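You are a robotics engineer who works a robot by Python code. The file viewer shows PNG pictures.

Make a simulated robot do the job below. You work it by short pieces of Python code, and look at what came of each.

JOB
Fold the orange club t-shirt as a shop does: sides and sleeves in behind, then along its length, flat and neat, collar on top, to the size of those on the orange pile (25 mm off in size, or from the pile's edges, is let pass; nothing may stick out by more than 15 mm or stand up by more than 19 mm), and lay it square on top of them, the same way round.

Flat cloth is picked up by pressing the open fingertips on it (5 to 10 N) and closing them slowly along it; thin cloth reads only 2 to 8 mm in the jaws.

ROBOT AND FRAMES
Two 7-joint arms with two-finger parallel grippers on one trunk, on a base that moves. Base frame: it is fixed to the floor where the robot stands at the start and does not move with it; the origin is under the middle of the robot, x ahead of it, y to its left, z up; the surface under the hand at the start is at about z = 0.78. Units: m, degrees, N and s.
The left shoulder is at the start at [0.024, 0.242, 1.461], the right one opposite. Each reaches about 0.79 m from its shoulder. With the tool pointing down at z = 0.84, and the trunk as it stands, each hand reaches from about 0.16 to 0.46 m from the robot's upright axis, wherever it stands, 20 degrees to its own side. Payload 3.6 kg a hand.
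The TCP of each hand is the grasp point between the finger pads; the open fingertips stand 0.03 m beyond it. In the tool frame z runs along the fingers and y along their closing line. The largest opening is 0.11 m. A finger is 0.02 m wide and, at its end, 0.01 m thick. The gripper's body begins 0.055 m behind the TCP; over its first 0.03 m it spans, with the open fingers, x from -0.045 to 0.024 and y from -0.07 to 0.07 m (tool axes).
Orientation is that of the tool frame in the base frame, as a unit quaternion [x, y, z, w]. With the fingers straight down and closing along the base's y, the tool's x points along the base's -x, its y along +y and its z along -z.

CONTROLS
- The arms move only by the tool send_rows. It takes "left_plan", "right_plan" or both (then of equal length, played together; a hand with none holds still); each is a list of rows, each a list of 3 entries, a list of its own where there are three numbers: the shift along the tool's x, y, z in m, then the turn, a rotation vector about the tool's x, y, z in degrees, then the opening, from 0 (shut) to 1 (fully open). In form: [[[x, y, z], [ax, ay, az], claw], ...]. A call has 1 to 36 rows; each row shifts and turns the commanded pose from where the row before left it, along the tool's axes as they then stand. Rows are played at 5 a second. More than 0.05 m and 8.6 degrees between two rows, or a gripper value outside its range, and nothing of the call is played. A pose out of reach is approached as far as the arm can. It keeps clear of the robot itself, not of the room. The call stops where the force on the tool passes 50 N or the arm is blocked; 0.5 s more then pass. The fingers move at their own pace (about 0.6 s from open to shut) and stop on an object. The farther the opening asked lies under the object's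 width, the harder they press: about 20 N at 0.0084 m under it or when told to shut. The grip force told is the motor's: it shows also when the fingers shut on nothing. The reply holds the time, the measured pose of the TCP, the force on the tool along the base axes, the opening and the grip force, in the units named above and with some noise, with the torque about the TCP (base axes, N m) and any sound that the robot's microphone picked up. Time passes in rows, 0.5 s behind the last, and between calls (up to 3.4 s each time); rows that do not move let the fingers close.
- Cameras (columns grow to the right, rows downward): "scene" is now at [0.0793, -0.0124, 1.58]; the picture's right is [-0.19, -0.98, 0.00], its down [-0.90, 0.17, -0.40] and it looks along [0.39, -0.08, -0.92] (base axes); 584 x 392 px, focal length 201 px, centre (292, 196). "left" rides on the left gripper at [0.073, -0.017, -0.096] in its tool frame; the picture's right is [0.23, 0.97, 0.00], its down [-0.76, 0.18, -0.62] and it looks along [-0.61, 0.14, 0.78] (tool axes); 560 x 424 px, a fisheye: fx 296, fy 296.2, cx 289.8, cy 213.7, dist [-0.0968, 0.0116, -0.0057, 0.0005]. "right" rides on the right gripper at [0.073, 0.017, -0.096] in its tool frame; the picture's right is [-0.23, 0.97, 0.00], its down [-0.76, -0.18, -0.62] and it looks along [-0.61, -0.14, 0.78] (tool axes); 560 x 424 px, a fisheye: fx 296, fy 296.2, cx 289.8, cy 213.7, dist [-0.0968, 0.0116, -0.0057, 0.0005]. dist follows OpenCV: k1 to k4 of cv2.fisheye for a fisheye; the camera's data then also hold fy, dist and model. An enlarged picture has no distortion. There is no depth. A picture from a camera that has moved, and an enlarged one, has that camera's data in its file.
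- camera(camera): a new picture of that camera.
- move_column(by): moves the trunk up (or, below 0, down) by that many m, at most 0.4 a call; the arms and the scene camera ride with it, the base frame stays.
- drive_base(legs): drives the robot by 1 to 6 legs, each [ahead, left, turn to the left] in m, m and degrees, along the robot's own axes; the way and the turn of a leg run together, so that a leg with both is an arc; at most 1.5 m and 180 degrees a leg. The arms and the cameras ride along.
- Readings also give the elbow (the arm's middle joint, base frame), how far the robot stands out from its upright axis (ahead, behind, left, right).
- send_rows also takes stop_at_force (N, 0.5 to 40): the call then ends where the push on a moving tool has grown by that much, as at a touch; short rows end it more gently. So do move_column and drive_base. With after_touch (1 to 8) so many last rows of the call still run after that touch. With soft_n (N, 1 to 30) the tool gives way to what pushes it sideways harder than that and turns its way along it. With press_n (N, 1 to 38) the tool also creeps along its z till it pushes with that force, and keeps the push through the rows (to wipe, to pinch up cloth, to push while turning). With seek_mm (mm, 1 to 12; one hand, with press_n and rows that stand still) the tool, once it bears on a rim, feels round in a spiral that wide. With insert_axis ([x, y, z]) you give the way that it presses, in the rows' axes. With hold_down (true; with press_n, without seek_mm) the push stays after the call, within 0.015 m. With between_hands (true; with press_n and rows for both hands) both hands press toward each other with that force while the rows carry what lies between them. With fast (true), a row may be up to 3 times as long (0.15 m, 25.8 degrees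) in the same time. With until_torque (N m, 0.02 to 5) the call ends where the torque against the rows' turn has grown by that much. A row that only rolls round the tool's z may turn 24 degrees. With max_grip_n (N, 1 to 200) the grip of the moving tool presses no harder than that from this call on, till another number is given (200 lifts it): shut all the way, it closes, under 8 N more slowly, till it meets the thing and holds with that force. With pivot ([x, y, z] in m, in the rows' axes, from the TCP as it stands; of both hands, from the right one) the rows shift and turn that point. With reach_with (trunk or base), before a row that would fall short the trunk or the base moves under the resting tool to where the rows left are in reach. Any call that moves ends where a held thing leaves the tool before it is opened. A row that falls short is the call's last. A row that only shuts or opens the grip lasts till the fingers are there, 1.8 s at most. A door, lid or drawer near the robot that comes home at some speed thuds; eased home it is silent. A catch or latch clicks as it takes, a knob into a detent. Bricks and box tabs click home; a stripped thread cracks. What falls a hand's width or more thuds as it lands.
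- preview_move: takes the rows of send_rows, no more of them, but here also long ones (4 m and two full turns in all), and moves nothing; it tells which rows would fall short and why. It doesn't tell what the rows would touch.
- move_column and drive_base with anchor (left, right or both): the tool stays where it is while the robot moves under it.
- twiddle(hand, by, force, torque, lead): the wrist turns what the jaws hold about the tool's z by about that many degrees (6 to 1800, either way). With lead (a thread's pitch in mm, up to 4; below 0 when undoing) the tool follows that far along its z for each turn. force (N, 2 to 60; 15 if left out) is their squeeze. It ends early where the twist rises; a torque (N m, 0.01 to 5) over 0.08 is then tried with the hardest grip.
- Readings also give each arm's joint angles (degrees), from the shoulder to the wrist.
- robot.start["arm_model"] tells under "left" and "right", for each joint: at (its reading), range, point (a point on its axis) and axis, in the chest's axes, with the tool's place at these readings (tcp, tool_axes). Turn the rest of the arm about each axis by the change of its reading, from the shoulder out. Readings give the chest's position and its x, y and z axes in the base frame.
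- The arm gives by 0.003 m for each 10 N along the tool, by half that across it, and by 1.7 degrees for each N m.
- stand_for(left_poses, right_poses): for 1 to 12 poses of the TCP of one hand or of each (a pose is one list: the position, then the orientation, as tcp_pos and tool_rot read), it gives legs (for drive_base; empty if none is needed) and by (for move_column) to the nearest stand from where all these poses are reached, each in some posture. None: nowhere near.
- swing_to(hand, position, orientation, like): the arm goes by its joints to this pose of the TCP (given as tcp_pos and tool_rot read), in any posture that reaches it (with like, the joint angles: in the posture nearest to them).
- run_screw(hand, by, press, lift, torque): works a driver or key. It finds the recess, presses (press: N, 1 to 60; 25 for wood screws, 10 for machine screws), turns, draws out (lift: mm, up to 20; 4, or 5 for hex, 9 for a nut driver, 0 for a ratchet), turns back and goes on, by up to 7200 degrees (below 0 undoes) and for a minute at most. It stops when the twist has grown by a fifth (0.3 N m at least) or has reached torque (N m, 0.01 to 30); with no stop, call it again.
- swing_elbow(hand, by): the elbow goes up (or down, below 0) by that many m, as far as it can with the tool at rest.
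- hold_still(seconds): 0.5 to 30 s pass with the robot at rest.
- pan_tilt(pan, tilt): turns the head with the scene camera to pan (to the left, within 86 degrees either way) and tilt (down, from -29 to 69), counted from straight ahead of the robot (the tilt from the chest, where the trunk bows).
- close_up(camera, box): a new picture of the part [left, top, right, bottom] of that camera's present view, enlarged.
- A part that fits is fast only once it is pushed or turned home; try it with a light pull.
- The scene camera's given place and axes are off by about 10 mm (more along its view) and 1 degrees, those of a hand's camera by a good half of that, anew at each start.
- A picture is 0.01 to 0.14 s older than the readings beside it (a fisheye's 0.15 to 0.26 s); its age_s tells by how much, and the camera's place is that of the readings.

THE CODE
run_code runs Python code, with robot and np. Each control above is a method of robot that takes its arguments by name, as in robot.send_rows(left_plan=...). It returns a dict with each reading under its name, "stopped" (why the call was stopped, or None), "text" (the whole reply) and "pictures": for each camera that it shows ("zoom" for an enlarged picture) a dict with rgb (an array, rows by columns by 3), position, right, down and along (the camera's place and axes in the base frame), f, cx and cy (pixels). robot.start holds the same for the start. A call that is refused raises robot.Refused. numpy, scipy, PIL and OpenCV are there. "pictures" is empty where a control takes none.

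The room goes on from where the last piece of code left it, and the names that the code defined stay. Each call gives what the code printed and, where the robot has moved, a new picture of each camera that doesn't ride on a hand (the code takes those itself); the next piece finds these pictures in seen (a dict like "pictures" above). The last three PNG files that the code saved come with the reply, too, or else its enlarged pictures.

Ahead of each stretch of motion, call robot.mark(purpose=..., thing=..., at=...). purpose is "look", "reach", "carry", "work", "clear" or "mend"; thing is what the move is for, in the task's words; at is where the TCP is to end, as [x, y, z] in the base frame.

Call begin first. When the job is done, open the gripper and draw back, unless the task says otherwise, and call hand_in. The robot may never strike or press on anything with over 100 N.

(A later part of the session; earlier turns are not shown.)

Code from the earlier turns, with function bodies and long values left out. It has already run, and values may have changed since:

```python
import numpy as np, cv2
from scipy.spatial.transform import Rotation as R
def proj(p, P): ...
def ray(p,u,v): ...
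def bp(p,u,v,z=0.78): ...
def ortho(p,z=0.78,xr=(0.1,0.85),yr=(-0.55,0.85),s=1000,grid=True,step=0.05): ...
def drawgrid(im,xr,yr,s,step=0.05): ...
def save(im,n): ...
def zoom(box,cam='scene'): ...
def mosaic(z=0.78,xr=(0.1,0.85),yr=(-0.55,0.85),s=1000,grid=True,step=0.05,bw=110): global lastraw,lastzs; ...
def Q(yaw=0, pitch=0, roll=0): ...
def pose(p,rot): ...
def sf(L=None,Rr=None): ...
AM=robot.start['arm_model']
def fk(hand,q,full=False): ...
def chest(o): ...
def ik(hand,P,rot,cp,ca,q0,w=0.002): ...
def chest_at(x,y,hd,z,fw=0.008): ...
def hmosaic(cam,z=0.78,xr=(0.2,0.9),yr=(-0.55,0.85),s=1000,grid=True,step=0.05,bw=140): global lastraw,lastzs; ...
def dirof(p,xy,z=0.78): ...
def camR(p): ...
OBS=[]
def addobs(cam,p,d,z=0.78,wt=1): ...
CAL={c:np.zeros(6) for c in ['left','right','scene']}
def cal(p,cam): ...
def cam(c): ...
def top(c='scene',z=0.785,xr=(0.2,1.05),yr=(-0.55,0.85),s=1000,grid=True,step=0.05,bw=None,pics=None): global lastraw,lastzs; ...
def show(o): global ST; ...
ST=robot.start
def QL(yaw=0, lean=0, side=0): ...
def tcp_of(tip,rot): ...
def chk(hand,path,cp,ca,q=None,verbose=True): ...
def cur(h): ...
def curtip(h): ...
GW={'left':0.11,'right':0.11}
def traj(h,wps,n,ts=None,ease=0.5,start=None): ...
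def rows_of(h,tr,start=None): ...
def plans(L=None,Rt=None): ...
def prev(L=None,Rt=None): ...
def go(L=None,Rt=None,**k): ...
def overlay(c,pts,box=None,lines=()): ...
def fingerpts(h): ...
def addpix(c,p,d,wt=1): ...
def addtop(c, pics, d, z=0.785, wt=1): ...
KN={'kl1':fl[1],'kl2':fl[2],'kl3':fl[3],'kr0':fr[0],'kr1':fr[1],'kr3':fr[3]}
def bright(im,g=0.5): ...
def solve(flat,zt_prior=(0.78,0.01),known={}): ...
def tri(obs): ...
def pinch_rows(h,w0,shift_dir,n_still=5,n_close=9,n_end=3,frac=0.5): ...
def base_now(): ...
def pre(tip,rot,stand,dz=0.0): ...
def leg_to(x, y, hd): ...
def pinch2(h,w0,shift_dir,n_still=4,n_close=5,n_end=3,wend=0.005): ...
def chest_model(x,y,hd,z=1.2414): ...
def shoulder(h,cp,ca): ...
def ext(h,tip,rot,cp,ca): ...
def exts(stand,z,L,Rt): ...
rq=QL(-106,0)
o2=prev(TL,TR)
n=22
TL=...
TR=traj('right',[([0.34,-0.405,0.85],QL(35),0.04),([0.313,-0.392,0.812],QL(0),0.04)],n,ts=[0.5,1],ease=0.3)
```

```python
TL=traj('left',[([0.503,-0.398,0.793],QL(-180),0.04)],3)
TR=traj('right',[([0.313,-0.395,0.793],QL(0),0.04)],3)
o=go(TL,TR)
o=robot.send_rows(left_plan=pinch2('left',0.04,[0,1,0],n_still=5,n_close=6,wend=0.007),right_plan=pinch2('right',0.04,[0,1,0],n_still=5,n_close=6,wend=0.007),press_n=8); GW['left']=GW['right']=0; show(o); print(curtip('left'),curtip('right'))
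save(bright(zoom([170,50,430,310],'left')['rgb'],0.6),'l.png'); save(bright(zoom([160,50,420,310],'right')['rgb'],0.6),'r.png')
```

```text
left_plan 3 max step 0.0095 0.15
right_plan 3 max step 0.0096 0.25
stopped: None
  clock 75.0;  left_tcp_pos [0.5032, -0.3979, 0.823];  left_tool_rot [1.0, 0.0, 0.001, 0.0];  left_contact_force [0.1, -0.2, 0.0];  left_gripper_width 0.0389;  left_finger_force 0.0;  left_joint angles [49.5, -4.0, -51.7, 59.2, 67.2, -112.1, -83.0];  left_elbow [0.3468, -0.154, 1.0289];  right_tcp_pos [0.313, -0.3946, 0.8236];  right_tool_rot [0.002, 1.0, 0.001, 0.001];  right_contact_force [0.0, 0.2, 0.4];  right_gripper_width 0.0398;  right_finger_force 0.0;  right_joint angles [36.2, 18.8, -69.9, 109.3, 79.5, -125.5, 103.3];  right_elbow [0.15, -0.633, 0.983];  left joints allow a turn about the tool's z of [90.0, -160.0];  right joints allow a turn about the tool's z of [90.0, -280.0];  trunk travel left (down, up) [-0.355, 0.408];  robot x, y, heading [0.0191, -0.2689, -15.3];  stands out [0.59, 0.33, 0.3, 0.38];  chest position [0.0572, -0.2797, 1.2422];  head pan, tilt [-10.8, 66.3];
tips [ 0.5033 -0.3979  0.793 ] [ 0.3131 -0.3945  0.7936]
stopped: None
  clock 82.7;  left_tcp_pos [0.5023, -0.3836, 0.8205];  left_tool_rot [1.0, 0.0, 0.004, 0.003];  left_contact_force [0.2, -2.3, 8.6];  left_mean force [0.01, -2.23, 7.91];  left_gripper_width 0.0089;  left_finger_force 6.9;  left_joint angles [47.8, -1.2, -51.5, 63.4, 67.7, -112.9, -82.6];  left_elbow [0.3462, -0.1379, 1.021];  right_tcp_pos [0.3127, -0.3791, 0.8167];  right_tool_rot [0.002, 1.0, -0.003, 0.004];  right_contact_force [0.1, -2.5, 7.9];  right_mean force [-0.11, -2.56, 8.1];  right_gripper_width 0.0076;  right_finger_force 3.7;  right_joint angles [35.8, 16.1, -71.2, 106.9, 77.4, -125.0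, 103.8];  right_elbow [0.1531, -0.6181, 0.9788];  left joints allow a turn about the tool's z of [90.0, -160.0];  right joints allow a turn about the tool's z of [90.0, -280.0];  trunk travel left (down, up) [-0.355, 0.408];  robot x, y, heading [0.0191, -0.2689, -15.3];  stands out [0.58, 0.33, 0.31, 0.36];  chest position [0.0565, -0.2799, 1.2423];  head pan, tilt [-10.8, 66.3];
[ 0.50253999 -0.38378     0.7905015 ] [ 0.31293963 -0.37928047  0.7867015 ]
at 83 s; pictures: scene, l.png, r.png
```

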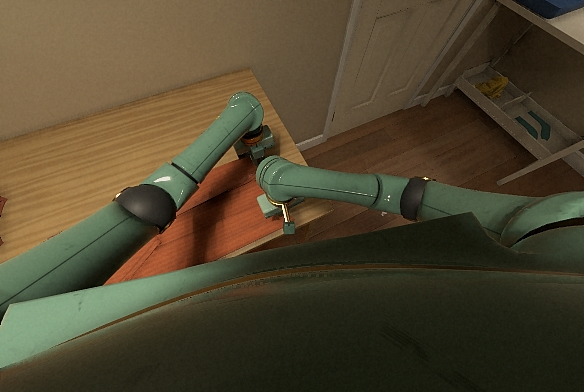

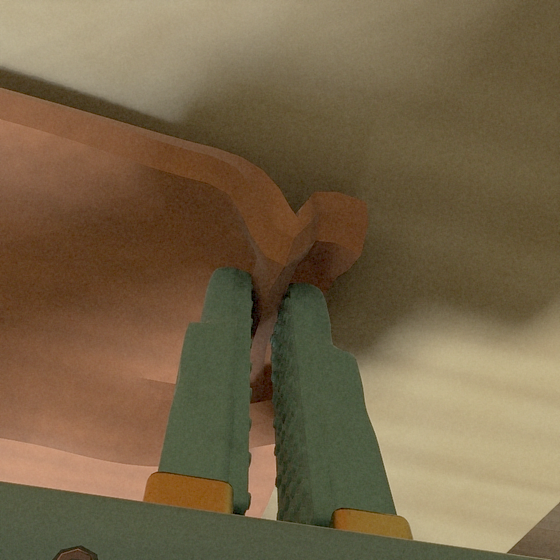

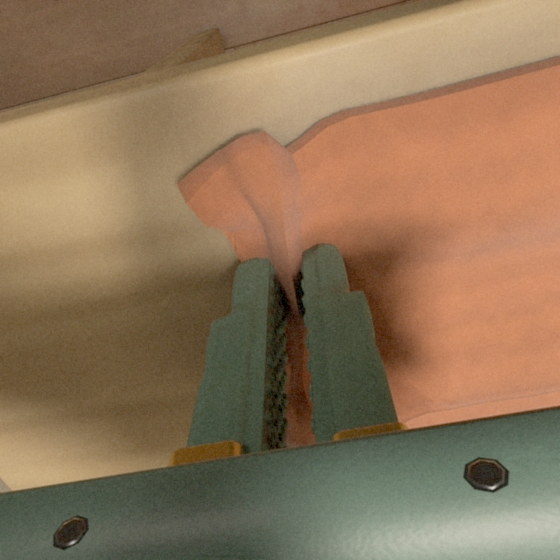

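```python
n=17
ts=[0.12,0.55,1]
TL=traj('left',[([0.503,-0.366,0.816],QL(-180),0),([0.502,-0.243,0.940],QL(-180),0),([0.501,-0.088,1.074],QL(-180),0)],n,ts=ts)
TR=traj('right',[([0.313,-0.362,0.814],QL(0),0),([0.312,-0.240,0.940],QL(0),0),([0.311,-0.085,1.074],QL(0),0)],n,ts=ts)
o2=prev(TL,TR)
if 'every row' in o2['text']:
    robot.mark(purpose='work',thing='hem half of the orange t-shirt, folded up to the shoulders',at=[0.5,0.205,0.835])
    o=go(TL,TR)
    save(cam('right')['rgb'],'r.png'); save(cam('left')['rgb'],'l.png')
```

```text
left_plan 17 max step 0.0386 0.2
right_plan 17 max step 0.0387 0.21
right hand would fall short: row 13, 14, 15, 16, 17 (row 13: joint 2 at its end (1 is at the shoulder); short by 0.014 m and 0.0 degrees; no clear posture reaches the last pose from here; it does with the base 0.0 m ahead and 0.1 to the left; with reach_with the robot looks for a place from which the rows are in reach)
at 83 s; pictures: scene
```

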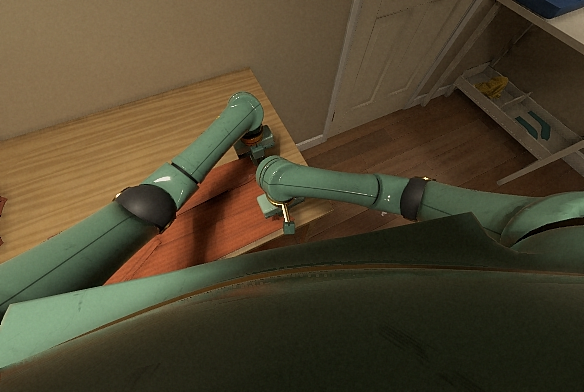

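```python
def margin(h,q):
    rg=np.array(AM[h]['range']); m=np.minimum(q-rg[:,0],rg[:,1]-q); return m
def path_ik(h,path,cp,ca,q=None,nsub=3):
    q=np.array(ST[h+'_joint angles'],float) if q is None else q; out=[]
    for tip,rot in path:
        q,e,er=ik(h,tcp_of(tip,rot),rot,cp,ca,q,w=0.03); out.append((q.copy(),e,er))
    return out
def rep(stand,z,L,Rt,qL=None,qR=None):
    cp,ca=chest_model(*stand,z); print(stand,z)
    for h,p,q in(('left',L,qL),('right',Rt,qR)):
        for (q,e,er),(t,_) in zip(path_ik(h,p,cp,ca,q),p):
            print('  ',h,np.round(t,2),np.round(q).astype(int),'err %.0f %.0f'%(e,er),'elb',np.round(cp+ca@fk(h,q,True)[2][3],2))
mk=lambda x,yaw,pts:[([x,y,z],QL(yaw,ln,sd)) for y,z,ln,sd in pts]
leg1=[(-0.3,0.88,0,0),(-0.24,0.94,0,0),(-0.17,1.0,0,0),(-0.088,1.074,0,0)]
rep((0.019,-0.269,-15.3),1.2422,mk(0.502,-180,leg1),mk(0.312,0,leg1))
leg2=[(-0.17,1.0,0,0),(-0.088,1.074,0,0),(0.06,0.94,0,-10),(0.195,0.81,0,-25),(0.24,0.80,0,0)]
for stand in [(0.019,0.0,-15.3),(0.03,0.12,-15),(0.03,0.16,-15),(0.04,0.12,0),(0.04,0.16,0)]:
    rep(stand,1.2422,mk(0.502,-180,leg2),mk(0.312,0,leg2))
```

```text
(0.019, -0.269, -15.3) 1.2422
   left [ 0.5  -0.3   0.88] [  54   18  -56   91   97 -131  -62] err 0 0 elb [ 0.39 -0.04  1.05]
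   left [ 0.5  -0.24  0.94] [  61   32  -58  103  113 -135  -55] err 0 0 elb [0.4  0.02 1.09]
   left [ 0.5  -0.17  1.  ] [  67   45  -58  112  127 -137  -54] err 0 0 elb [0.4  0.09 1.14]
   left [ 0.5  -0.09  1.07] [  77   60  -56  116  144 -141  -57] err 0 0 elb [0.37 0.15 1.2 ]
   right [ 0.31 -0.3   0.88] [  55    4  -82  109  101 -134  130] err 0 0 elb [ 0.24 -0.57  1.04]
   right [ 0.31 -0.24  0.94] [  66   -8  -83  104  113 -135  140] err 0 0 elb [ 0.29 -0.52  1.09]
   right [ 0.31 -0.17  1.  ] [  80  -21  -84   92  121 -128  141] err 0 0 elb [ 0.31 -0.45  1.17]
   right [ 0.31 -0.09  1.07] [111 -21 -90  90 129 -88 121] err 42 11 elb [ 0.31 -0.45  1.31]
(0.019, 0.0, -15.3) 1.2422
   left [ 0.5  -0.17  1.  ] [  76   -4  -62   67  111 -137  -52] err 0 0 elb [0.41 0.1  1.15]
   left [ 0.5  -0.09  1.07] [  88   14  -69   86  134 -139  -42] err 0 0 elb [0.45 0.18 1.21]
   left [0.5  0.06 0.94] [  53   42  -51  110  108 -120  -69] err 0 0 elb [0.38 0.35 1.09]
   left [0.5  0.2  0.81] [  15   54  -24   98   98  -84 -124] err 0 0 elb [0.26 0.44 1.05]
   left [0.5  0.24 0.8 ] [  24   53  -35  101   86 -104 -102] err 0 0 elb [0.28 0.43 1.06]
   right [ 0.31 -0.17  1.  ] [  79   30  -78  129  127 -128  127] err 0 0 elb [ 0.24 -0.45  1.16]
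   right [ 0.31 -0.09  1.07] [  95   13  -78  121  139 -125  137] err 0 0 elb [ 0.3  -0.37  1.24]
   right [0.31 0.06 0.94] [  81  -20  -95   90  120 -124  138] err 0 0 elb [ 0.31 -0.19  1.16]
   right [0.31 0.2  0.81] [  41  -21  -90   78   70 -120  119] err 90 24 elb [ 0.2  -0.16  1.01]
   right [0.31 0.24 0.8 ] [ 41 -21 -90  75  62 -93 106] err 66 17 elb [ 0.2  -0.16  1.01]
(0.03, 0.12, -15) 1.2422
   left [ 0.5  -0.17  1.  ] [  93  -21  -90   38  118 -101  -74] err 19 5 elb [0.38 0.13 1.23]
   left [ 0.5  -0.09  1.07] [ 103   -8  -91   56  134 -113  -63] err 0 0 elb [0.42 0.19 1.28]
   left [0.5  0.06 0.94] [ 83  28 -89  98 106 -92 -67] err 0 0 elb [0.45 0.38 1.18]
   left [0.5  0.2  0.81] [  60   54  -87  101   91  -55 -106] err 0 0 elb [0.37 0.52 1.12]
   left [0.5  0.24 0.8 ] [ 69  47 -96 101  90 -82 -83] err 0 0 elb [0.4  0.49 1.13]
   right [ 0.31 -0.17  1.  ] [  69   52  -64  133  128 -130  108] err 0 0 elb [ 0.15 -0.4   1.16]
   right [ 0.31 -0.09  1.07] [  91   38  -73  132  143 -129  126] err 0 0 elb [ 0.23 -0.36  1.23]
   right [0.31 0.06 0.94] [  79    3  -93  114  121 -130  143] err 0 0 elb [ 0.32 -0.19  1.15]
   right [0.31 0.2  0.81] [  43  -21  -90   75   91 -147  136] err 27 7 elb [ 0.22 -0.04  1.02]
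   right [0.31 0.24 0.8 ] [  46  -21  -90   74   77 -114  115] err 1 0 elb [ 0.23 -0.04  1.02]
(0.03, 0.16, -15) 1.2422
   left [ 0.5  -0.17  1.  ] [ 93 -21 -90  41 114 -94 -75] err 39 10 elb [0.38 0.17 1.23]
   left [ 0.5  -0.09  1.07] [ 101  -20  -87   36  131 -116  -69] err 0 0 elb [0.38 0.18 1.27]
   left [0.5  0.06 0.94] [ 82  21 -86  92 106 -95 -66] err 0 0 elb [0.45 0.38 1.17]
   left [0.5  0.2  0.81] [  58   48  -83  100   88  -60 -100] err 0 0 elb [0.38 0.53 1.1 ]
   left [0.5  0.24 0.8 ] [ 68  41 -93  98  90 -86 -79] err 0 0 elb [0.41 0.5  1.12]
   right [ 0.31 -0.17  1.  ] [  64   58  -58  131  128 -130  100] err 0 0 elb [ 0.12 -0.37  1.16]
   right [ 0.31 -0.09  1.07] [  88   45  -70  133  144 -132  121] err 0 0 elb [ 0.2  -0.34  1.22]
   right [0.31 0.06 0.94] [  77   10  -91  119  121 -133  142] err 0 0 elb [ 0.3  -0.19  1.14]
   right [0.31 0.2  0.81] [  44  -21  -90   73   99 -155  142] err 6 1 elb [0.23 0.   1.02]
   right [0.31 0.24 0.8 ] [  42  -14  -85   83   77 -122  116] err 0 0 elb [ 0.22 -0.03  1.  ]
(0.04, 0.12, 0) 1.2422
   left [ 0.5  -0.17  1.  ] [ 92 -21 -90  57 109 -86 -77] err 67 17 elb [0.38 0.22 1.22]
   left [ 0.5  -0.09  1.07] [ 103  -21  -90   53  129 -103  -74] err 24 7 elb [0.38 0.22 1.28]
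   left [0.5  0.06 0.94] [ 87   7 -94  82 111 -88 -78] err 0 0 elb [0.41 0.37 1.19]
   left [0.5  0.2  0.81] [  66   33  -90   88   98  -62 -112] err 0 0 elb [0.34 0.51 1.1 ]
   left [0.5  0.24 0.8 ] [  75   26 -101   87   95  -82  -90] err 0 0 elb [0.37 0.47 1.13]
   right [ 0.31 -0.17  1.  ] [  43   72  -38  142  132 -128  109] err 16 4 elb [ 0.18 -0.41  1.17]
   right [ 0.31 -0.09  1.07] [  80   52  -58  142  159 -142  146] err 15 4 elb [ 0.3  -0.35  1.2 ]
   right [0.31 0.06 0.94] [  69   16  -85  128  130 -148  169] err 0 0 elb [ 0.37 -0.18  1.1 ]
   right [0.31 0.2  0.81] [  52  -17  -93   73  109 -149  154] err 0 0 elb [0.3  0.   1.04]
   right [0.31 0.24 0.8 ] [  47   -8  -87   87   81 -119  131] err 0 0 elb [ 0.3  -0.05  1.01]
(0.04, 0.16, 0) 1.2422
   left [ 0.5  -0.17  1.  ] [ 91 -21 -90  59 105 -79 -77] err 89 22 elb [0.38 0.26 1.22]
   left [ 0.5  -0.09  1.07] [103 -21 -90  55 125 -96 -75] err 44 12 elb [0.38 0.26 1.28]
   left [0.5  0.06 0.94] [ 89  -1 -97  75 113 -85 -80] err 0 0 elb [0.41 0.37 1.2 ]
   left [0.5  0.2  0.81] [  69   27  -94   86   97  -59 -108] err 0 0 elb [0.36 0.52 1.11]
   left [0.5  0.24 0.8 ] [  78   19 -106   83   97  -79  -88] err 0 0 elb [0.38 0.48 1.14]
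   right [ 0.31 -0.17  1.  ] [  44   87  -43  142  123 -109   89] err 10 3 elb [ 0.14 -0.39  1.23]
   right [ 0.31 -0.09  1.07] [  79   64  -57  142  156 -137  131] err 16 4 elb [ 0.25 -0.35  1.21]
   right [0.31 0.06 0.94] [  70   24  -86  133  127 -142  163] err 0 0 elb [ 0.37 -0.18  1.12]
   right [0.31 0.2  0.81] [  56  -10  -97   84  113 -146  156] err 0 0 elb [0.33 0.   1.04]
   right [0.31 0.24 0.8 ] [  48   -1  -88   96   83 -118  133] err 0 0 elb [ 0.31 -0.05  1.01]
at 83 s; pictures: none, as the robot has not moved
```

```python
def feas(h,tip,rot,cp,ca,seeds):
    best=None
    for q0 in seeds:
        q,e,er=ik(h,tcp_of(tip,rot),rot,cp,ca,np.array(q0,float),w=0.03)
        sc=e+er*3
        if best is None or sc<best[0]: best=(sc,q)
        if sc<1: break
    return best
def window(stand,z,L,Rt,sL,sR):
    cp,ca=chest_model(*stand,z); s=''
    for (tl_,rl_),(tr2,rr2) in zip(L,Rt):
        a,qa=feas('left',tl_,rl_,cp,ca,sL); b,qb=feas('right',tr2,rr2,cp,ca,sR)
        s+=' | %s%3d/%3d'%('ok ' if a<1 and b<1 else ('xL ' if a>=1 else 'xR '),qa[1],qb[1])
    print(stand,s)
pts=[(-0.17,1.0,0,0),(-0.13,1.035,0,0),(-0.088,1.06,0,-10),(-0.02,1.03,0,-12),(0.06,0.94,0,-15),(0.195,0.81,0,-20),(0.24,0.80,0,0)]
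print(pts)
sL=[[70,20,-65,90,110,-125,-60]]; sR=[[60,10,-80,110,100,-130,125]]
for stand in [(0.02,0.03,-15),(0.02,0.07,-15),(0.02,0.10,-15),(0.02,0.14,-15),(0.02,0.18,-15),(0.02,0.21,-15),(0.0,0.04,0),(0.0,0.08,0),(0.0,0.12,0),(0.0,0.15,0),(0.02,0.14,-30),(0.02,0.2,-30),(0.02,0.26,-30)]:
    window(stand,1.2422,mk(0.502,-180,pts),mk(0.312,0,pts),sL,sR)
```

```text
[(-0.17, 1.0, 0, 0), (-0.13, 1.035, 0, 0), (-0.088, 1.06, 0, -10), (-0.02, 1.03, 0, -12), (0.06, 0.94, 0, -15), (0.195, 0.81, 0, -20), (0.24, 0.8, 0, 0)]
(0.02, 0.03, -15)  | ok  -9/ 35 | ok   0/ 27 | ok  13/ 12 | ok  26/ -1 | ok  39/-17 | xR  57/-20 | xR  57/-20
(0.02, 0.07, -15)  | ok -19/ 42 | ok  -9/ 35 | ok   6/ 20 | ok  19/  6 | ok  33/-10 | xR  51/-20 | xR  51/-20
(0.02, 0.1, -15)  | xL -20/ 47 | ok -16/ 41 | ok   0/ 26 | ok  14/ 11 | ok  28/ -4 | xR  47/-20 | xR  46/-20
(0.02, 0.14, -15)  | xL -20/ 54 | xL -20/ 48 | ok  -8/ 34 | ok   6/ 19 | ok  21/  2 | xR  41/-20 | ok  40/-18
(0.02, 0.18, -15)  | xL -20/ 59 | xL -20/ 54 | ok -17/ 42 | ok   0/ 27 | ok  14/ 10 | ok  36/-16 | ok  34/-10
(0.02, 0.21, -15)  | xL -20/ 63 | xL -20/ 58 | xL -20/ 48 | ok  -6/ 33 | ok   9/ 16 | ok  31/-10 | ok  29/ -5
(0.0, 0.04, 0)  | xL -20/ 56 | xL -20/ 47 | ok -13/ 31 | ok   0/ 15 | ok  14/  0 | xR  30/-20 | xR  30/-20
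(0.0, 0.08, 0)  | xL -20/ 64 | xL -20/ 56 | ok -20/ 39 | ok  -6/ 23 | ok   8/  6 | xR  26/-20 | ok  25/-16
(0.0, 0.12, 0)  | xL -20/ 73 | xL -20/ 65 | xL -20/ 48 | ok -14/ 32 | ok   2/ 13 | ok  21/-14 | ok  20/ -8
(0.0, 0.15, 0)  | xL -20/ 80 | xL -20/ 71 | xL -20/ 55 | ok -20/ 38 | ok  -2/ 19 | ok  17/ -8 | ok  15/ -2
(0.02, 0.14, -30)  | ok  -9/ 32 | ok   1/ 27 | ok  16/ 16 | ok  29/  4 | ok  43/-11 | xR  67/-20 | xR  63/-20
(0.02, 0.2, -30)  | xL -20/ 37 | ok -17/ 34 | ok   4/ 26 | ok  18/ 14 | ok  32/  0 | xR  55/-20 | ok  52/-19
(0.02, 0.26, -30)  | xL -20/ 41 | xL -20/ 40 | ok -10/ 34 | ok   7/ 24 | ok  22/  9 | ok  44/-15 | ok  42/ -9
at 83 s; pictures: none, as the robot has not moved
```

```python
n=14
ts=[0.15,0.58,1]
TL=traj('left',[([0.503,-0.367,0.815],QL(-180),0),([0.502,-0.275,0.915],QL(-180),0),([0.501,-0.178,1.02],QL(-180),0)],n,ts=ts)
TR=traj('right',[([0.313,-0.363,0.813],QL(0),0),([0.312,-0.272,0.915],QL(0),0),([0.311,-0.175,1.02],QL(0),0)],n,ts=ts)
o2=prev(TL,TR)
if 'every row' in o2['text']:
    robot.mark(purpose='work',thing='hem half of the orange t-shirt, folded up to the shoulders',at=[0.5,0.205,0.835])
    o=go(TL,TR)
    save(cam('right')['rgb'],'r.png'); save(cam('left')['rgb'],'l.png')
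```

```text
left_plan 14 max step 0.0364 0.21
right_plan 14 max step 0.0365 0.23
every row is in reach
left_plan 14 max step 0.0364 0.21
right_plan 14 max step 0.0365 0.23
stopped: None
  clock 87.1;  left_tcp_pos [0.5027, -0.1765, 1.0476];  left_tool_rot [1.0, 0.0, -0.002, -0.002];  left_contact_force [-0.1, -0.4, -0.8];  left_gripper_width 0.0085;  left_finger_force 6.9;  left_joint angles [70.8, 44.3, -58.4, 112.0, 132.0, -140.0, -50.0];  left_elbow [0.409, 0.0821, 1.152];  right_tcp_pos [0.3113, -0.1758, 1.0494];  right_tool_rot [-0.002, 1.0, 0.003, -0.002];  right_contact_force [0.1, 0.0, 0.3];  right_gripper_width 0.0072;  right_finger_force 3.1;  right_joint angles [109.6, -20.3, -98.6, 93.7, 129.2, -90.4, 122.8];  right_elbow [0.3142, -0.4602, 1.303];  left joints allow a turn about the tool's z of [140.0, -260.0];  right joints allow a turn about the tool's z of [60.0, -330.0];  trunk travel left (down, up) [-0.355, 0.408];  robot x, y, heading [0.019, -0.2689, -15.3];  stands out [0.53, 0.33, 0.52, 0.31];  chest position [0.0577, -0.279, 1.242];  head pan, tilt [-10.8, 66.3];
tips [ 0.5026 -0.1764  1.0176] [ 0.3112 -0.1756  1.0194]
at 87 s; pictures: scene, r.png, l.png
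```

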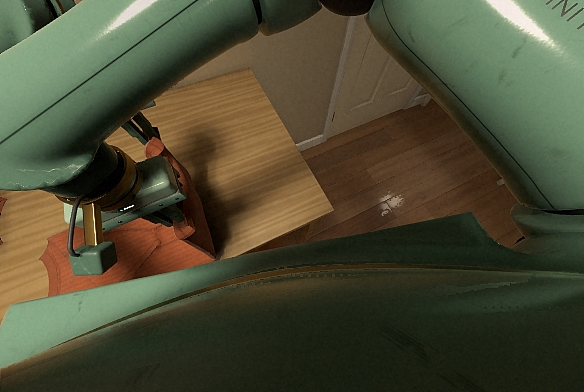

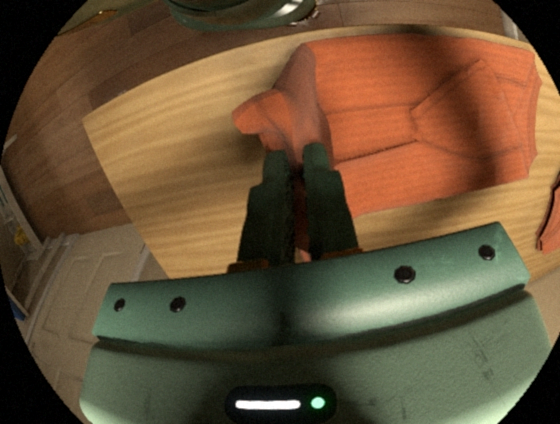

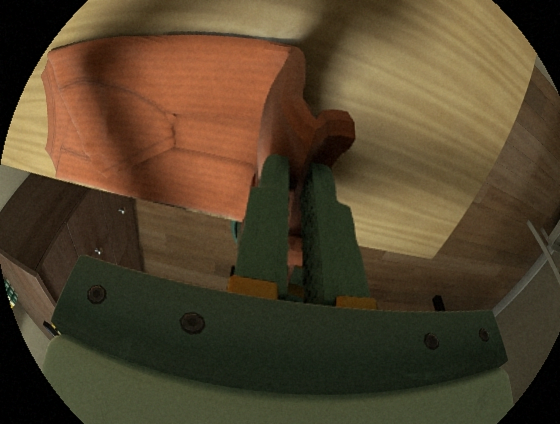

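```python
a=bright(top('left',z=0.0,xr=(-1.3,0.4),yr=(-0.4,1.3),s=450,step=0.1),0.5); LC=lastzs
save(a,'a.png')
save(bright(zoom([0,130,220,350],'left')['rgb'],0.5),'l.png')
save(np.vstack([top('right',xr=(0.22,0.6),yr=(-0.3,0.32),s=1500,z=0.79),top('left',xr=(0.22,0.6),yr=(-0.3,0.32),s=1500,z=0.79)]),'t.png')
```

```text
at 88 s; pictures: a.png, l.png, t.png
```

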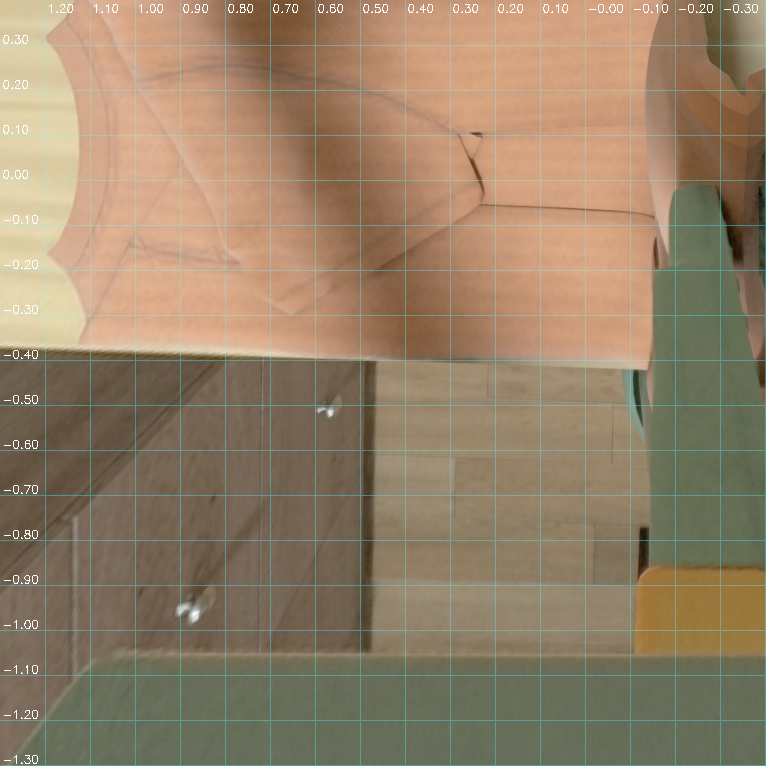

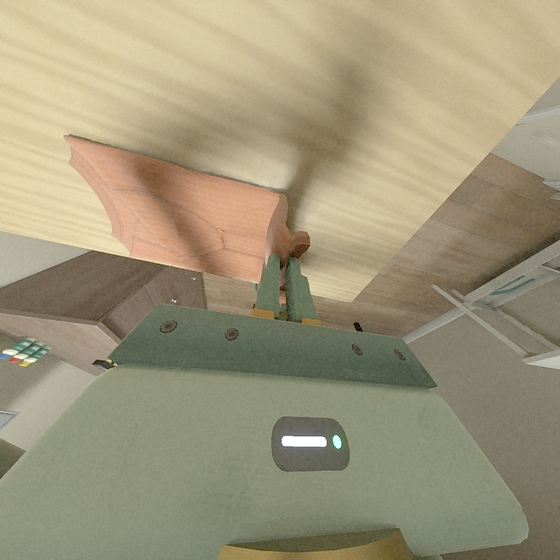

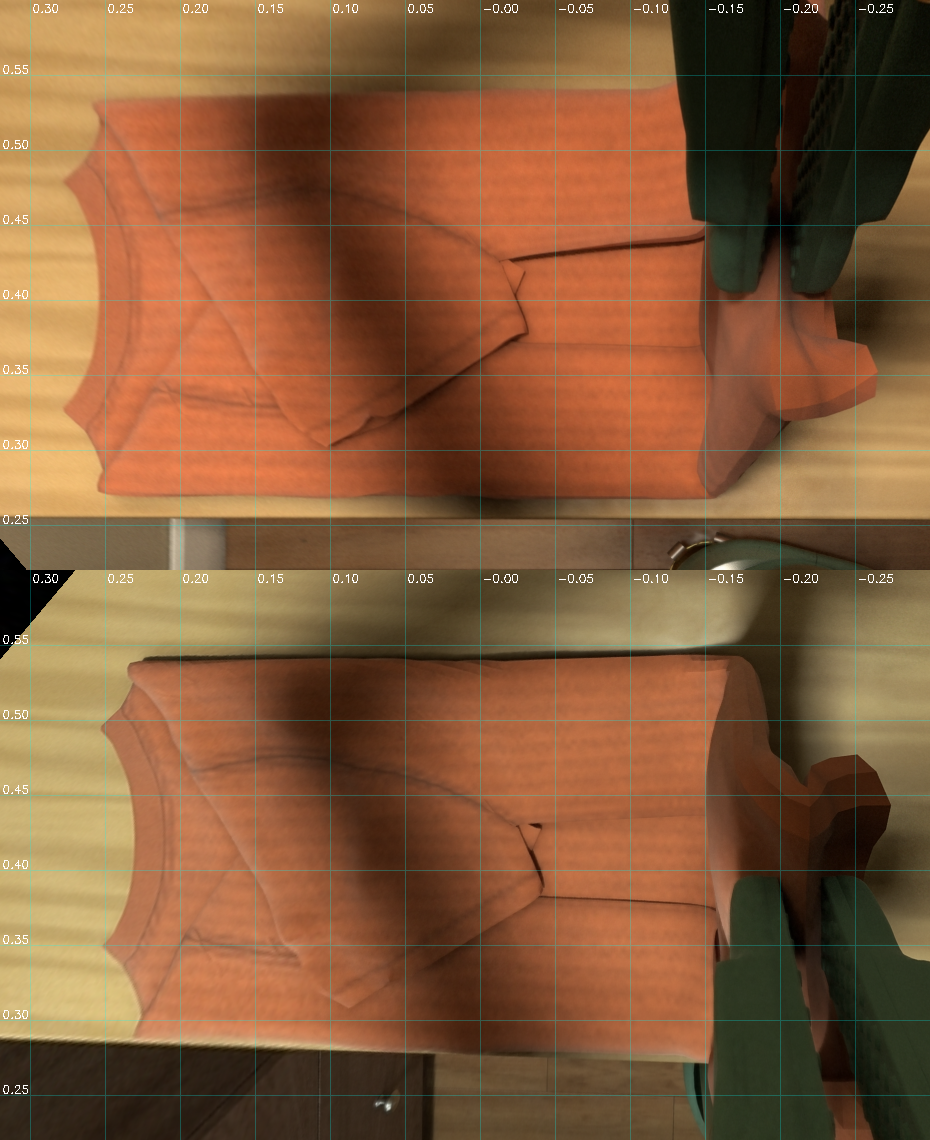

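```python
pL=cam('left'); pR=cam('right')
# same points seen by both hand cameras now (read off the calibrated top views at z=0.79)
addtop('right',[pR],dict(a1=(0.479,0.278),a2=(0.327,0.278),pa3=(0.302,0.101),pa4=(0.378,-0.031),pa5=(0.426,-0.013)),z=0.79)
addtop('left',[pL],dict(a1=(0.495,0.253),a2=(0.350,0.251),pa3=(0.308,0.087),pa4=(0.382,-0.042),pa5=(0.430,-0.025)),z=0.79)
CALold={k:v.copy() for k,v in CAL.items()}
PT,ZT=solve(lambda n:n[0]!='p',known=KN)
for n in ['a1','a2','pa3','pa4','pa5','nH','fH','ptFL','ptNL','pnN','pfN','pnS','pfS','pbn','pbN']: print(n,np.round(PT[n],4))
save(bright(top('left',z=0.0,xr=(-1.3,0.4),yr=(-0.4,1.6),s=450,step=0.1,pics=LC),0.5),'a.png')
def P_(x,y,z,rot): return pose(tcp_of([x,y,z],rot),rot)
for name,fl in [('right far',False),('left far',True)]:
  for ln in [0,20,40]:
    for y in [0.71,0.6,0.5]:
        far=[P_(0.745,y,0.83,QL(180 if not fl else -180,ln))]; near=[P_(0.565,y,0.83,QL(0,ln))]
        print(name,ln,y,sf(far if fl else near,near if fl else far)[0].replace('\n',' '))
```

```text
left [-1.8 -2.5  9.8] [ 0.06 -0.44 -0.36]
right [-4.3  4.   3.9] [-0.12 -0.31 -0.  ]
scene [3.4 3.1 0.9] [-0.49  0.74  0.13]
table 0.7785 cost 49.0
a1 [0.4882 0.277  0.78  ]
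a2 [0.3349 0.276  0.7797]
pa3 [0.3052 0.0914 0.792 ]
pa4 [ 0.3802 -0.0379  0.7918]
pa5 [ 0.4279 -0.0204  0.7915]
nH [ 0.3323 -0.417   0.7813]
fH [ 0.8315 -0.4429  0.7825]
ptFL [0.791  0.7122 0.8136]
ptNL [0.5212 0.7187 0.8066]
pnN [0.5868 0.3624 0.7971]
pfN [0.7389 0.3689 0.795 ]
pnS [0.5217 0.4068 0.8065]
pfS [0.7977 0.4038 0.8102]
pbn [0.5827 0.359  0.7798]
pbN [0.7326 0.358  0.7766]
right far 0 0.71 legs: None by: None
right far 0 0.6 legs: None by: None
right far 0 0.5 legs: None by: None
right far 20 0.71 legs: None by: None
right far 20 0.6 legs: [[0.0, 0.525, 0.0], [0.0, 0.0, 60.0]] by: -0.1
right far 20 0.5 legs: [[0.0, 0.45, 0.0], [0.0, 0.0, 60.0]] by: -0.1
right far 40 0.71 legs: None by: None
right far 40 0.6 legs: [[0.0, 0.525, 0.0], [0.0, 0.0, 60.0]] by: -0.1
right far 40 0.5 legs: [[0.0, 0.45, 0.0], [0.0, 0.0, 60.0]] by: -0.1
left far 0 0.71 legs: None by: None
left far 0 0.6 legs: None by: None
left far 0 0.5 legs: [[0.0, 0.6, 0.0], [0.0, 0.0, 15.0]] by: -0.1
left far 20 0.71 legs: None by: None
left far 20 0.6 legs: None by: None
left far 20 0.5 legs: [[0.0, 0.6, 0.0], [0.0, 0.0, 30.0]] by: -0.1
left far 40 0.71 legs: None by: None
left far 40 0.6 legs: None by: None
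left far 40 0.5 legs: [[0.0, 0.6, 0.0], [0.0, 0.0, 15.0]] by: -0.1
at 88 s; pictures: scene, a.png
```

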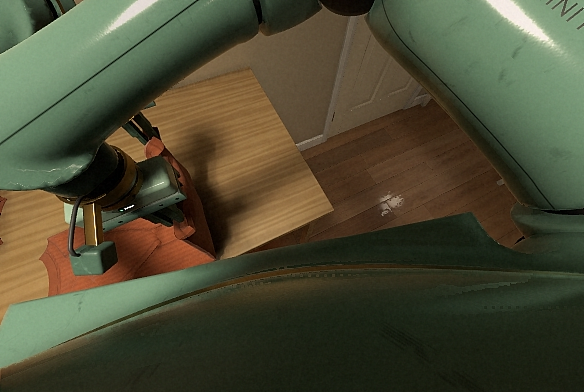

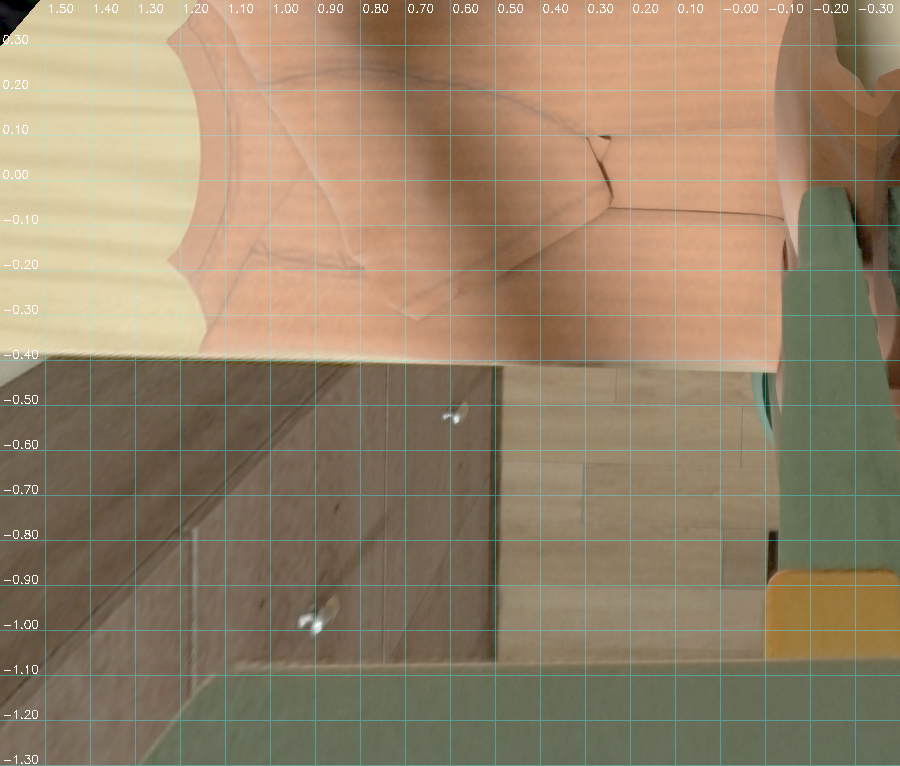

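```python
CAL.update(CALold); OBS[:]=[o_ for o_ in OBS if o_[3] not in('a1','a2','pa3','pa4','pa5')]
bx,by_,bh=base_now()
lg=leg_to(bx,by_+0.135,bh); o=robot.drive_base(legs=[lg]); show(o); print(curtip('left'),curtip('right'))
if o['stopped'] is None:
    lg=leg_to(0.02,0.19,base_now()[2]); o=robot.drive_base(legs=[lg],anchor='both'); show(o); print(curtip('left'),curtip('right'))
save(cam('right')['rgb'],'r.png'); save(cam('left')['rgb'],'l.png')
```

```text
stopped: None
  clock 89.7;  left_tcp_pos [0.5016, -0.0435, 1.0473];  left_tool_rot [1.0, 0.0, -0.003, -0.003];  left_contact_force [-0.5, -0.3, -0.6];  left_gripper_width 0.0085;  left_finger_force 6.4;  left_joint angles [70.8, 44.2, -58.5, 111.9, 132.0, -140.0, -49.9];  left_elbow [0.4079, 0.2149, 1.152];  right_tcp_pos [0.3104, -0.0429, 1.049];  right_tool_rot [-0.002, 1.0, 0.003, -0.002];  right_contact_force [-0.2, -0.3, 0.2];  right_gripper_width 0.0072;  right_finger_force 2.5;  right_joint angles [109.5, -20.3, -98.6, 93.8, 129.1, -90.3, 122.8];  right_elbow [0.3129, -0.327, 1.3031];  trunk travel left (down, up) [-0.356, 0.408];  robot x, y, heading [0.0248, -0.1365, -15.3];  stands out [0.53, 0.31, 0.52, 0.31];  chest position [0.0566, -0.1461, 1.2422];  head pan, tilt [-10.8, 66.3];
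[ 0.50142    -0.04332     1.01730108] [ 0.31027964 -0.04272024  1.01900078]
stopped: None
  clock 91.9;  left_tcp_pos [0.5013, -0.0448, 1.047];  left_tool_rot [1.0, 0.0, -0.003, -0.002];  left_contact_force [-0.1, -0.7, -0.3];  left_gripper_width 0.0085;  left_finger_force 6.5;  left_joint angles [74.7, 34.2, -63.1, 105.6, 130.1, -139.2, -46.2];  left_elbow [0.4269, 0.221, 1.154];  right_tcp_pos [0.3102, -0.0442, 1.049];  right_tool_rot [-0.002, 1.0, 0.003, -0.001];  right_contact_force [0.0, -0.2, 0.2];  right_gripper_width 0.0072;  right_finger_force 2.6;  right_joint angles [110.3, -9.5, -100.0, 105.5, 126.8, -88.3, 122.7];  right_elbow [0.315, -0.326, 1.3109];  trunk travel left (down, up) [-0.356, 0.408];  robot x, y, heading [0.0164, -0.0814, -15.0];  stands out [0.55, 0.3, 0.47, 0.3];  chest position [0.0551, -0.0868, 1.2422];  head pan, tilt [-10.8, 66.3];  cut short leg 1;
[ 0.50112    -0.04468     1.01700078] [ 0.31013964 -0.04402012  1.0190006 ]
at 92 s; pictures: scene, r.png, l.png
```

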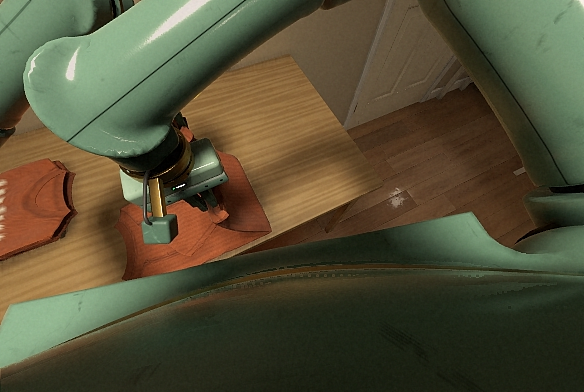

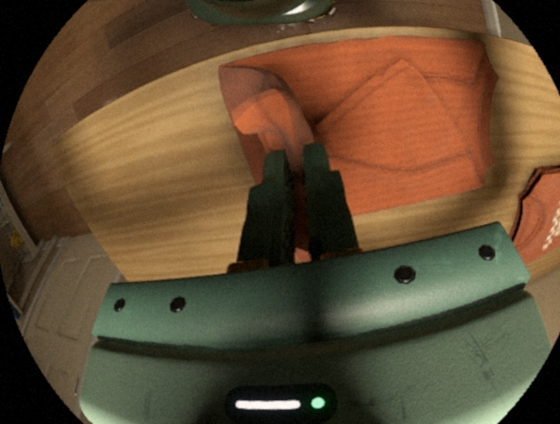

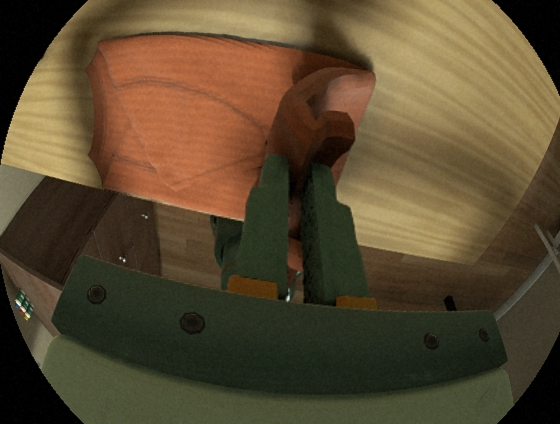

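```python
print(o['text'])
def probe(dl,dr,n=6,rl=None,rr=None):
    TL=traj('left',[(curtip('left')+dl,rl or cur('left')[1],0)],n,ease=0) if dl is not None else None
    TR=traj('right',[(curtip('right')+dr,rr or cur('right')[1],0)],n,ease=0) if dr is not None else None
    kw={}
    if TL: kw['left_plan']=rows_of('left',TL)
    if TR: kw['right_plan']=rows_of('right',TR)
    print(dl,dr,robot.preview_move(**kw)['text'])
d=np.array([0,-0.27,0.])
probe(d,d,14); probe(d,None,14); probe(None,d,14)
d=np.array([0.04,-0.27,0.]); probe(d,d,14)
```

```text
clock: 91.9
left_tcp_pos: [0.5013, -0.0448, 1.047]
left_tool_rot: [1.0, 0.0, -0.003, -0.002]
left_contact_force: [-0.1, -0.7, -0.3]
left_wrist_torque: [0.09, 0.01, 0.01]
left_gripper_width: 0.0085
left_finger_force: 6.5
left_joint angles: [74.7, 34.2, -63.1, 105.6, 130.1, -139.2, -46.2]
left_elbow: [0.4269, 0.221, 1.154]
right_tcp_pos: [0.3102, -0.0442, 1.049]
right_tool_rot: [-0.002, 1.0, 0.003, -0.001]
right_contact_force: [0.0, -0.2, 0.2]
right_wrist_torque: [0.02, -0.01, 0.0]
right_gripper_width: 0.0072
right_finger_force: 2.6
right_joint angles: [110.3, -9.5, -100.0, 105.5, 126.8, -88.3, 122.7]
right_elbow: [0.315, -0.326, 1.3109]
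trunk travel left (down, up): [-0.356, 0.408]
robot x, y, heading: [0.0164, -0.0814, -15.0]
stands out: [0.55, 0.3, 0.47, 0.3]
chest position: [0.0551, -0.0868, 1.2422]
chest axes: [[0.9598, -0.2613, -0.1027], [0.2626, 0.9649, -0.0005], [0.0993, -0.0265, 0.9947]]
head pan, tilt: [-10.8, 66.3]
cut short: leg 1
[ 0.   -0.27  0.  ] [ 0.   -0.27  0.  ] left hand would fall short: row 14 (row 14: the arm would meet the other arm; short by 0.016 m and 0.0 degrees; the last pose is in reach with the trunk moved by -0.1 m; with reach_with the robot looks for a place from which the rows are in reach)
right hand would fall short: row 1, 2, 3, 4, 5, 6, 7, 8, 9, 10, 11, 12 (row 1: the arm would meet the robot's body; short by 0.006 m and 0.0 degrees; another posture of the arm reaches the last pose; with reach_with the robot looks for a place from which the rows are in reach)
[ 0.   -0.27  0.  ] None left hand would fall short: row 13, 14 (row 13: the arm would meet the other arm; short by 0.018 m and 0.0 degrees; the last pose is in reach with the trunk moved by -0.1 m; with reach_with the robot looks for a place from which the rows are in reach)
None [ 0.   -0.27  0.  ] right hand would fall short: row 1, 2, 3, 4, 5, 6, 7, 8, 9, 10, 11, 12, 13, 14 (row 1: the arm would meet the robot's body; short by 0.006 m and 0.0 degrees; another posture of the arm reaches the last pose; with reach_with the robot looks for a place from which the rows are in reach)
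[ 0.04 -0.27  0.  ] [ 0.04 -0.27  0.  ] left hand would fall short: row 14 (row 14: joint 2 at its end (1 is at the shoulder); short by 0.011 m and 0.0 degrees; the last pose is in reach with the trunk moved by -0.1 m; with reach_with the robot looks for a place from which the rows are in reach)
at 93 s; pictures: scene
```

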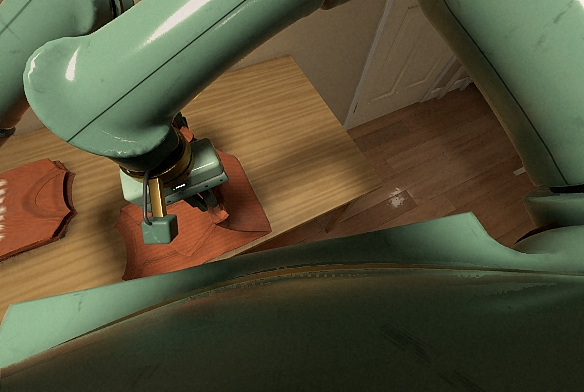

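```python
bx,by_,bh=base_now(); Rz=R.from_euler('z',-bh,degrees=True)
l1=Rz.apply([-0.038,0.012,0]); l2=Rz.apply([-0.003,0.165-by_-0.012,0])
o=robot.drive_base(legs=[[float(l1[0]),float(l1[1]),0.0],[float(l2[0]),float(l2[1]),0.0]],anchor='both'); show(o); print(curtip('left'),curtip('right'))
n=16
ts=[0.42,0.8,1]
TL=traj('left',[([0.501,0.062,0.925],QL(-180,0,-9),0),([0.500,0.160,0.838],QL(-180,0,-17),0),([0.500,0.190,0.812],QL(-180,0,-20),0)],n,ts=ts)
TR=traj('right',[([0.311,0.064,0.925],QL(0,0,-9),0),([0.311,0.162,0.838],QL(0,0,-17),0),([0.311,0.192,0.812],QL(0,0,-20),0)],n,ts=ts)
o2=prev(TL,TR)
save(top('right',xr=(0.22,0.6),yr=(-0.3,0.32),s=1500,z=0.79),'t.png'); save(cam('left')['rgb'],'l.png')
```

```text
stopped: None
  clock 99.5;  left_tcp_pos [0.5051, -0.0427, 1.0471];  left_tool_rot [1.0, 0.0, -0.003, -0.001];  left_contact_force [-0.6, -0.4, -0.9];  left_gripper_width 0.0085;  left_finger_force 6.5;  left_joint angles [86.3, -18.9, -58.9, 31.8, 99.1, -123.6, -76.4];  left_elbow [0.344, 0.195, 1.2082];  right_tcp_pos [0.3135, -0.0419, 1.0491];  right_tool_rot [-0.002, 1.0, 0.001, 0.001];  right_contact_force [0.4, 0.0, 0.0];  right_gripper_width 0.0072;  right_finger_force 2.8;  right_joint angles [108.9, 35.3, -104.7, 122.5, 123.3, -93.7, 97.9];  right_elbow [0.188, -0.2979, 1.2949];  trunk travel left (down, up) [-0.356, 0.407];  robot x, y, heading [-0.0191, 0.1703, -14.9];  stands out [0.66, 0.3, 0.31, 0.47];  chest position [0.0185, 0.1622, 1.2423];  head pan, tilt [-10.8, 66.3];
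[ 0.50492   -0.04264    1.0171006] [ 0.31355988 -0.04183988  1.01910012]
left_plan 16 max step 0.0359 1.97
right_plan 16 max step 0.0359 1.97
every row is in reach
at 100 s; pictures: scene, t.png, l.png
```

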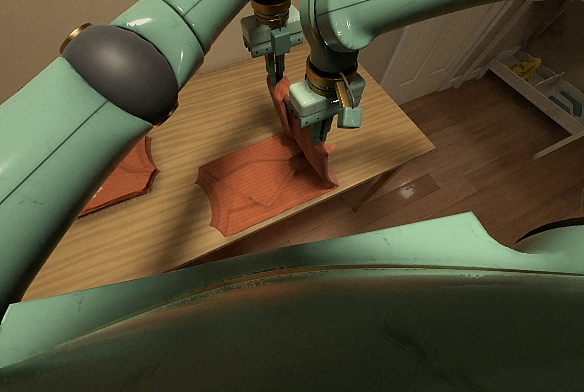

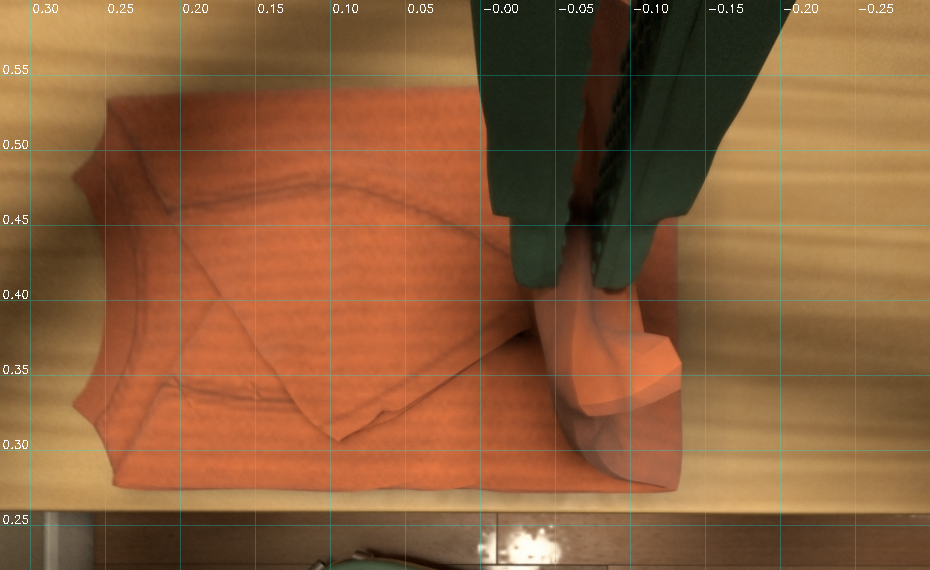

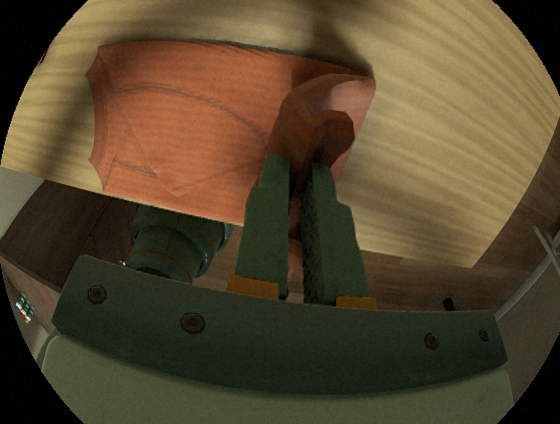

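```python
n=17
ts=[0.42,0.8,1]
TL=traj('left',[([0.503,0.064,0.932],QL(-180,0,-9),0),([0.502,0.160,0.842],QL(-180,0,-17),0),([0.502,0.190,0.814],QL(-180,0,-20),0)],n,ts=ts)
TR=traj('right',[([0.313,0.066,0.932],QL(0,0,-9),0),([0.312,0.162,0.842],QL(0,0,-17),0),([0.312,0.192,0.814],QL(0,0,-20),0)],n,ts=ts)
o2=prev(TL,TR)
if 'every row' in o2['text']:
    o=go(TL,TR)
    save(top(xr=(0.2,0.75),yr=(-0.3,0.5),s=1500),'m.png')
    save(cam('right')['rgb'],'r.png'); save(cam('left')['rgb'],'l.png')
```

```text
left_plan 17 max step 0.0333 1.85
right_plan 17 max step 0.0334 1.85
every row is in reach
left_plan 17 max step 0.0333 1.85
right_plan 17 max step 0.0334 1.85
stopped: None
  clock 104.0;  left_tcp_pos [0.5019, 0.2008, 0.8428];  left_tool_rot [0.985, -0.001, 0.0, 0.175];  left_contact_force [-0.5, -0.2, -0.7];  left_gripper_width 0.0083;  left_finger_force 6.4;  left_joint angles [40.5, 30.7, -45.6, 88.0, 85.1, -93.6, -101.0];  left_elbow [0.3068, 0.481, 1.0221];  right_tcp_pos [0.3118, 0.2023, 0.8423];  right_tool_rot [0.002, 0.985, -0.175, 0.001];  right_contact_force [-0.3, -0.2, 0.3];  right_gripper_width 0.007;  right_finger_force 2.8;  right_joint angles [72.3, -23.3, -111.8, 68.5, 107.6, -111.8, 120.5];  right_elbow [0.252, 0.0009, 1.1201];  left joints allow a turn about the tool's z of [70.0, -270.0];  right joints allow a turn about the tool's z of [50.0, -290.0];  trunk travel left (down, up) [-0.356, 0.407];  robot x, y, heading [-0.0191, 0.1702, -14.9];  stands out [0.58, 0.3, 0.46, 0.31];  chest position [0.019, 0.1621, 1.2417];  head pan, tilt [-10.8, 66.3];
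tips [0.5019 0.1905 0.8146] [0.3118 0.192  0.8141]
at 104 s; pictures: scene, m.png, r.png, l.png
```

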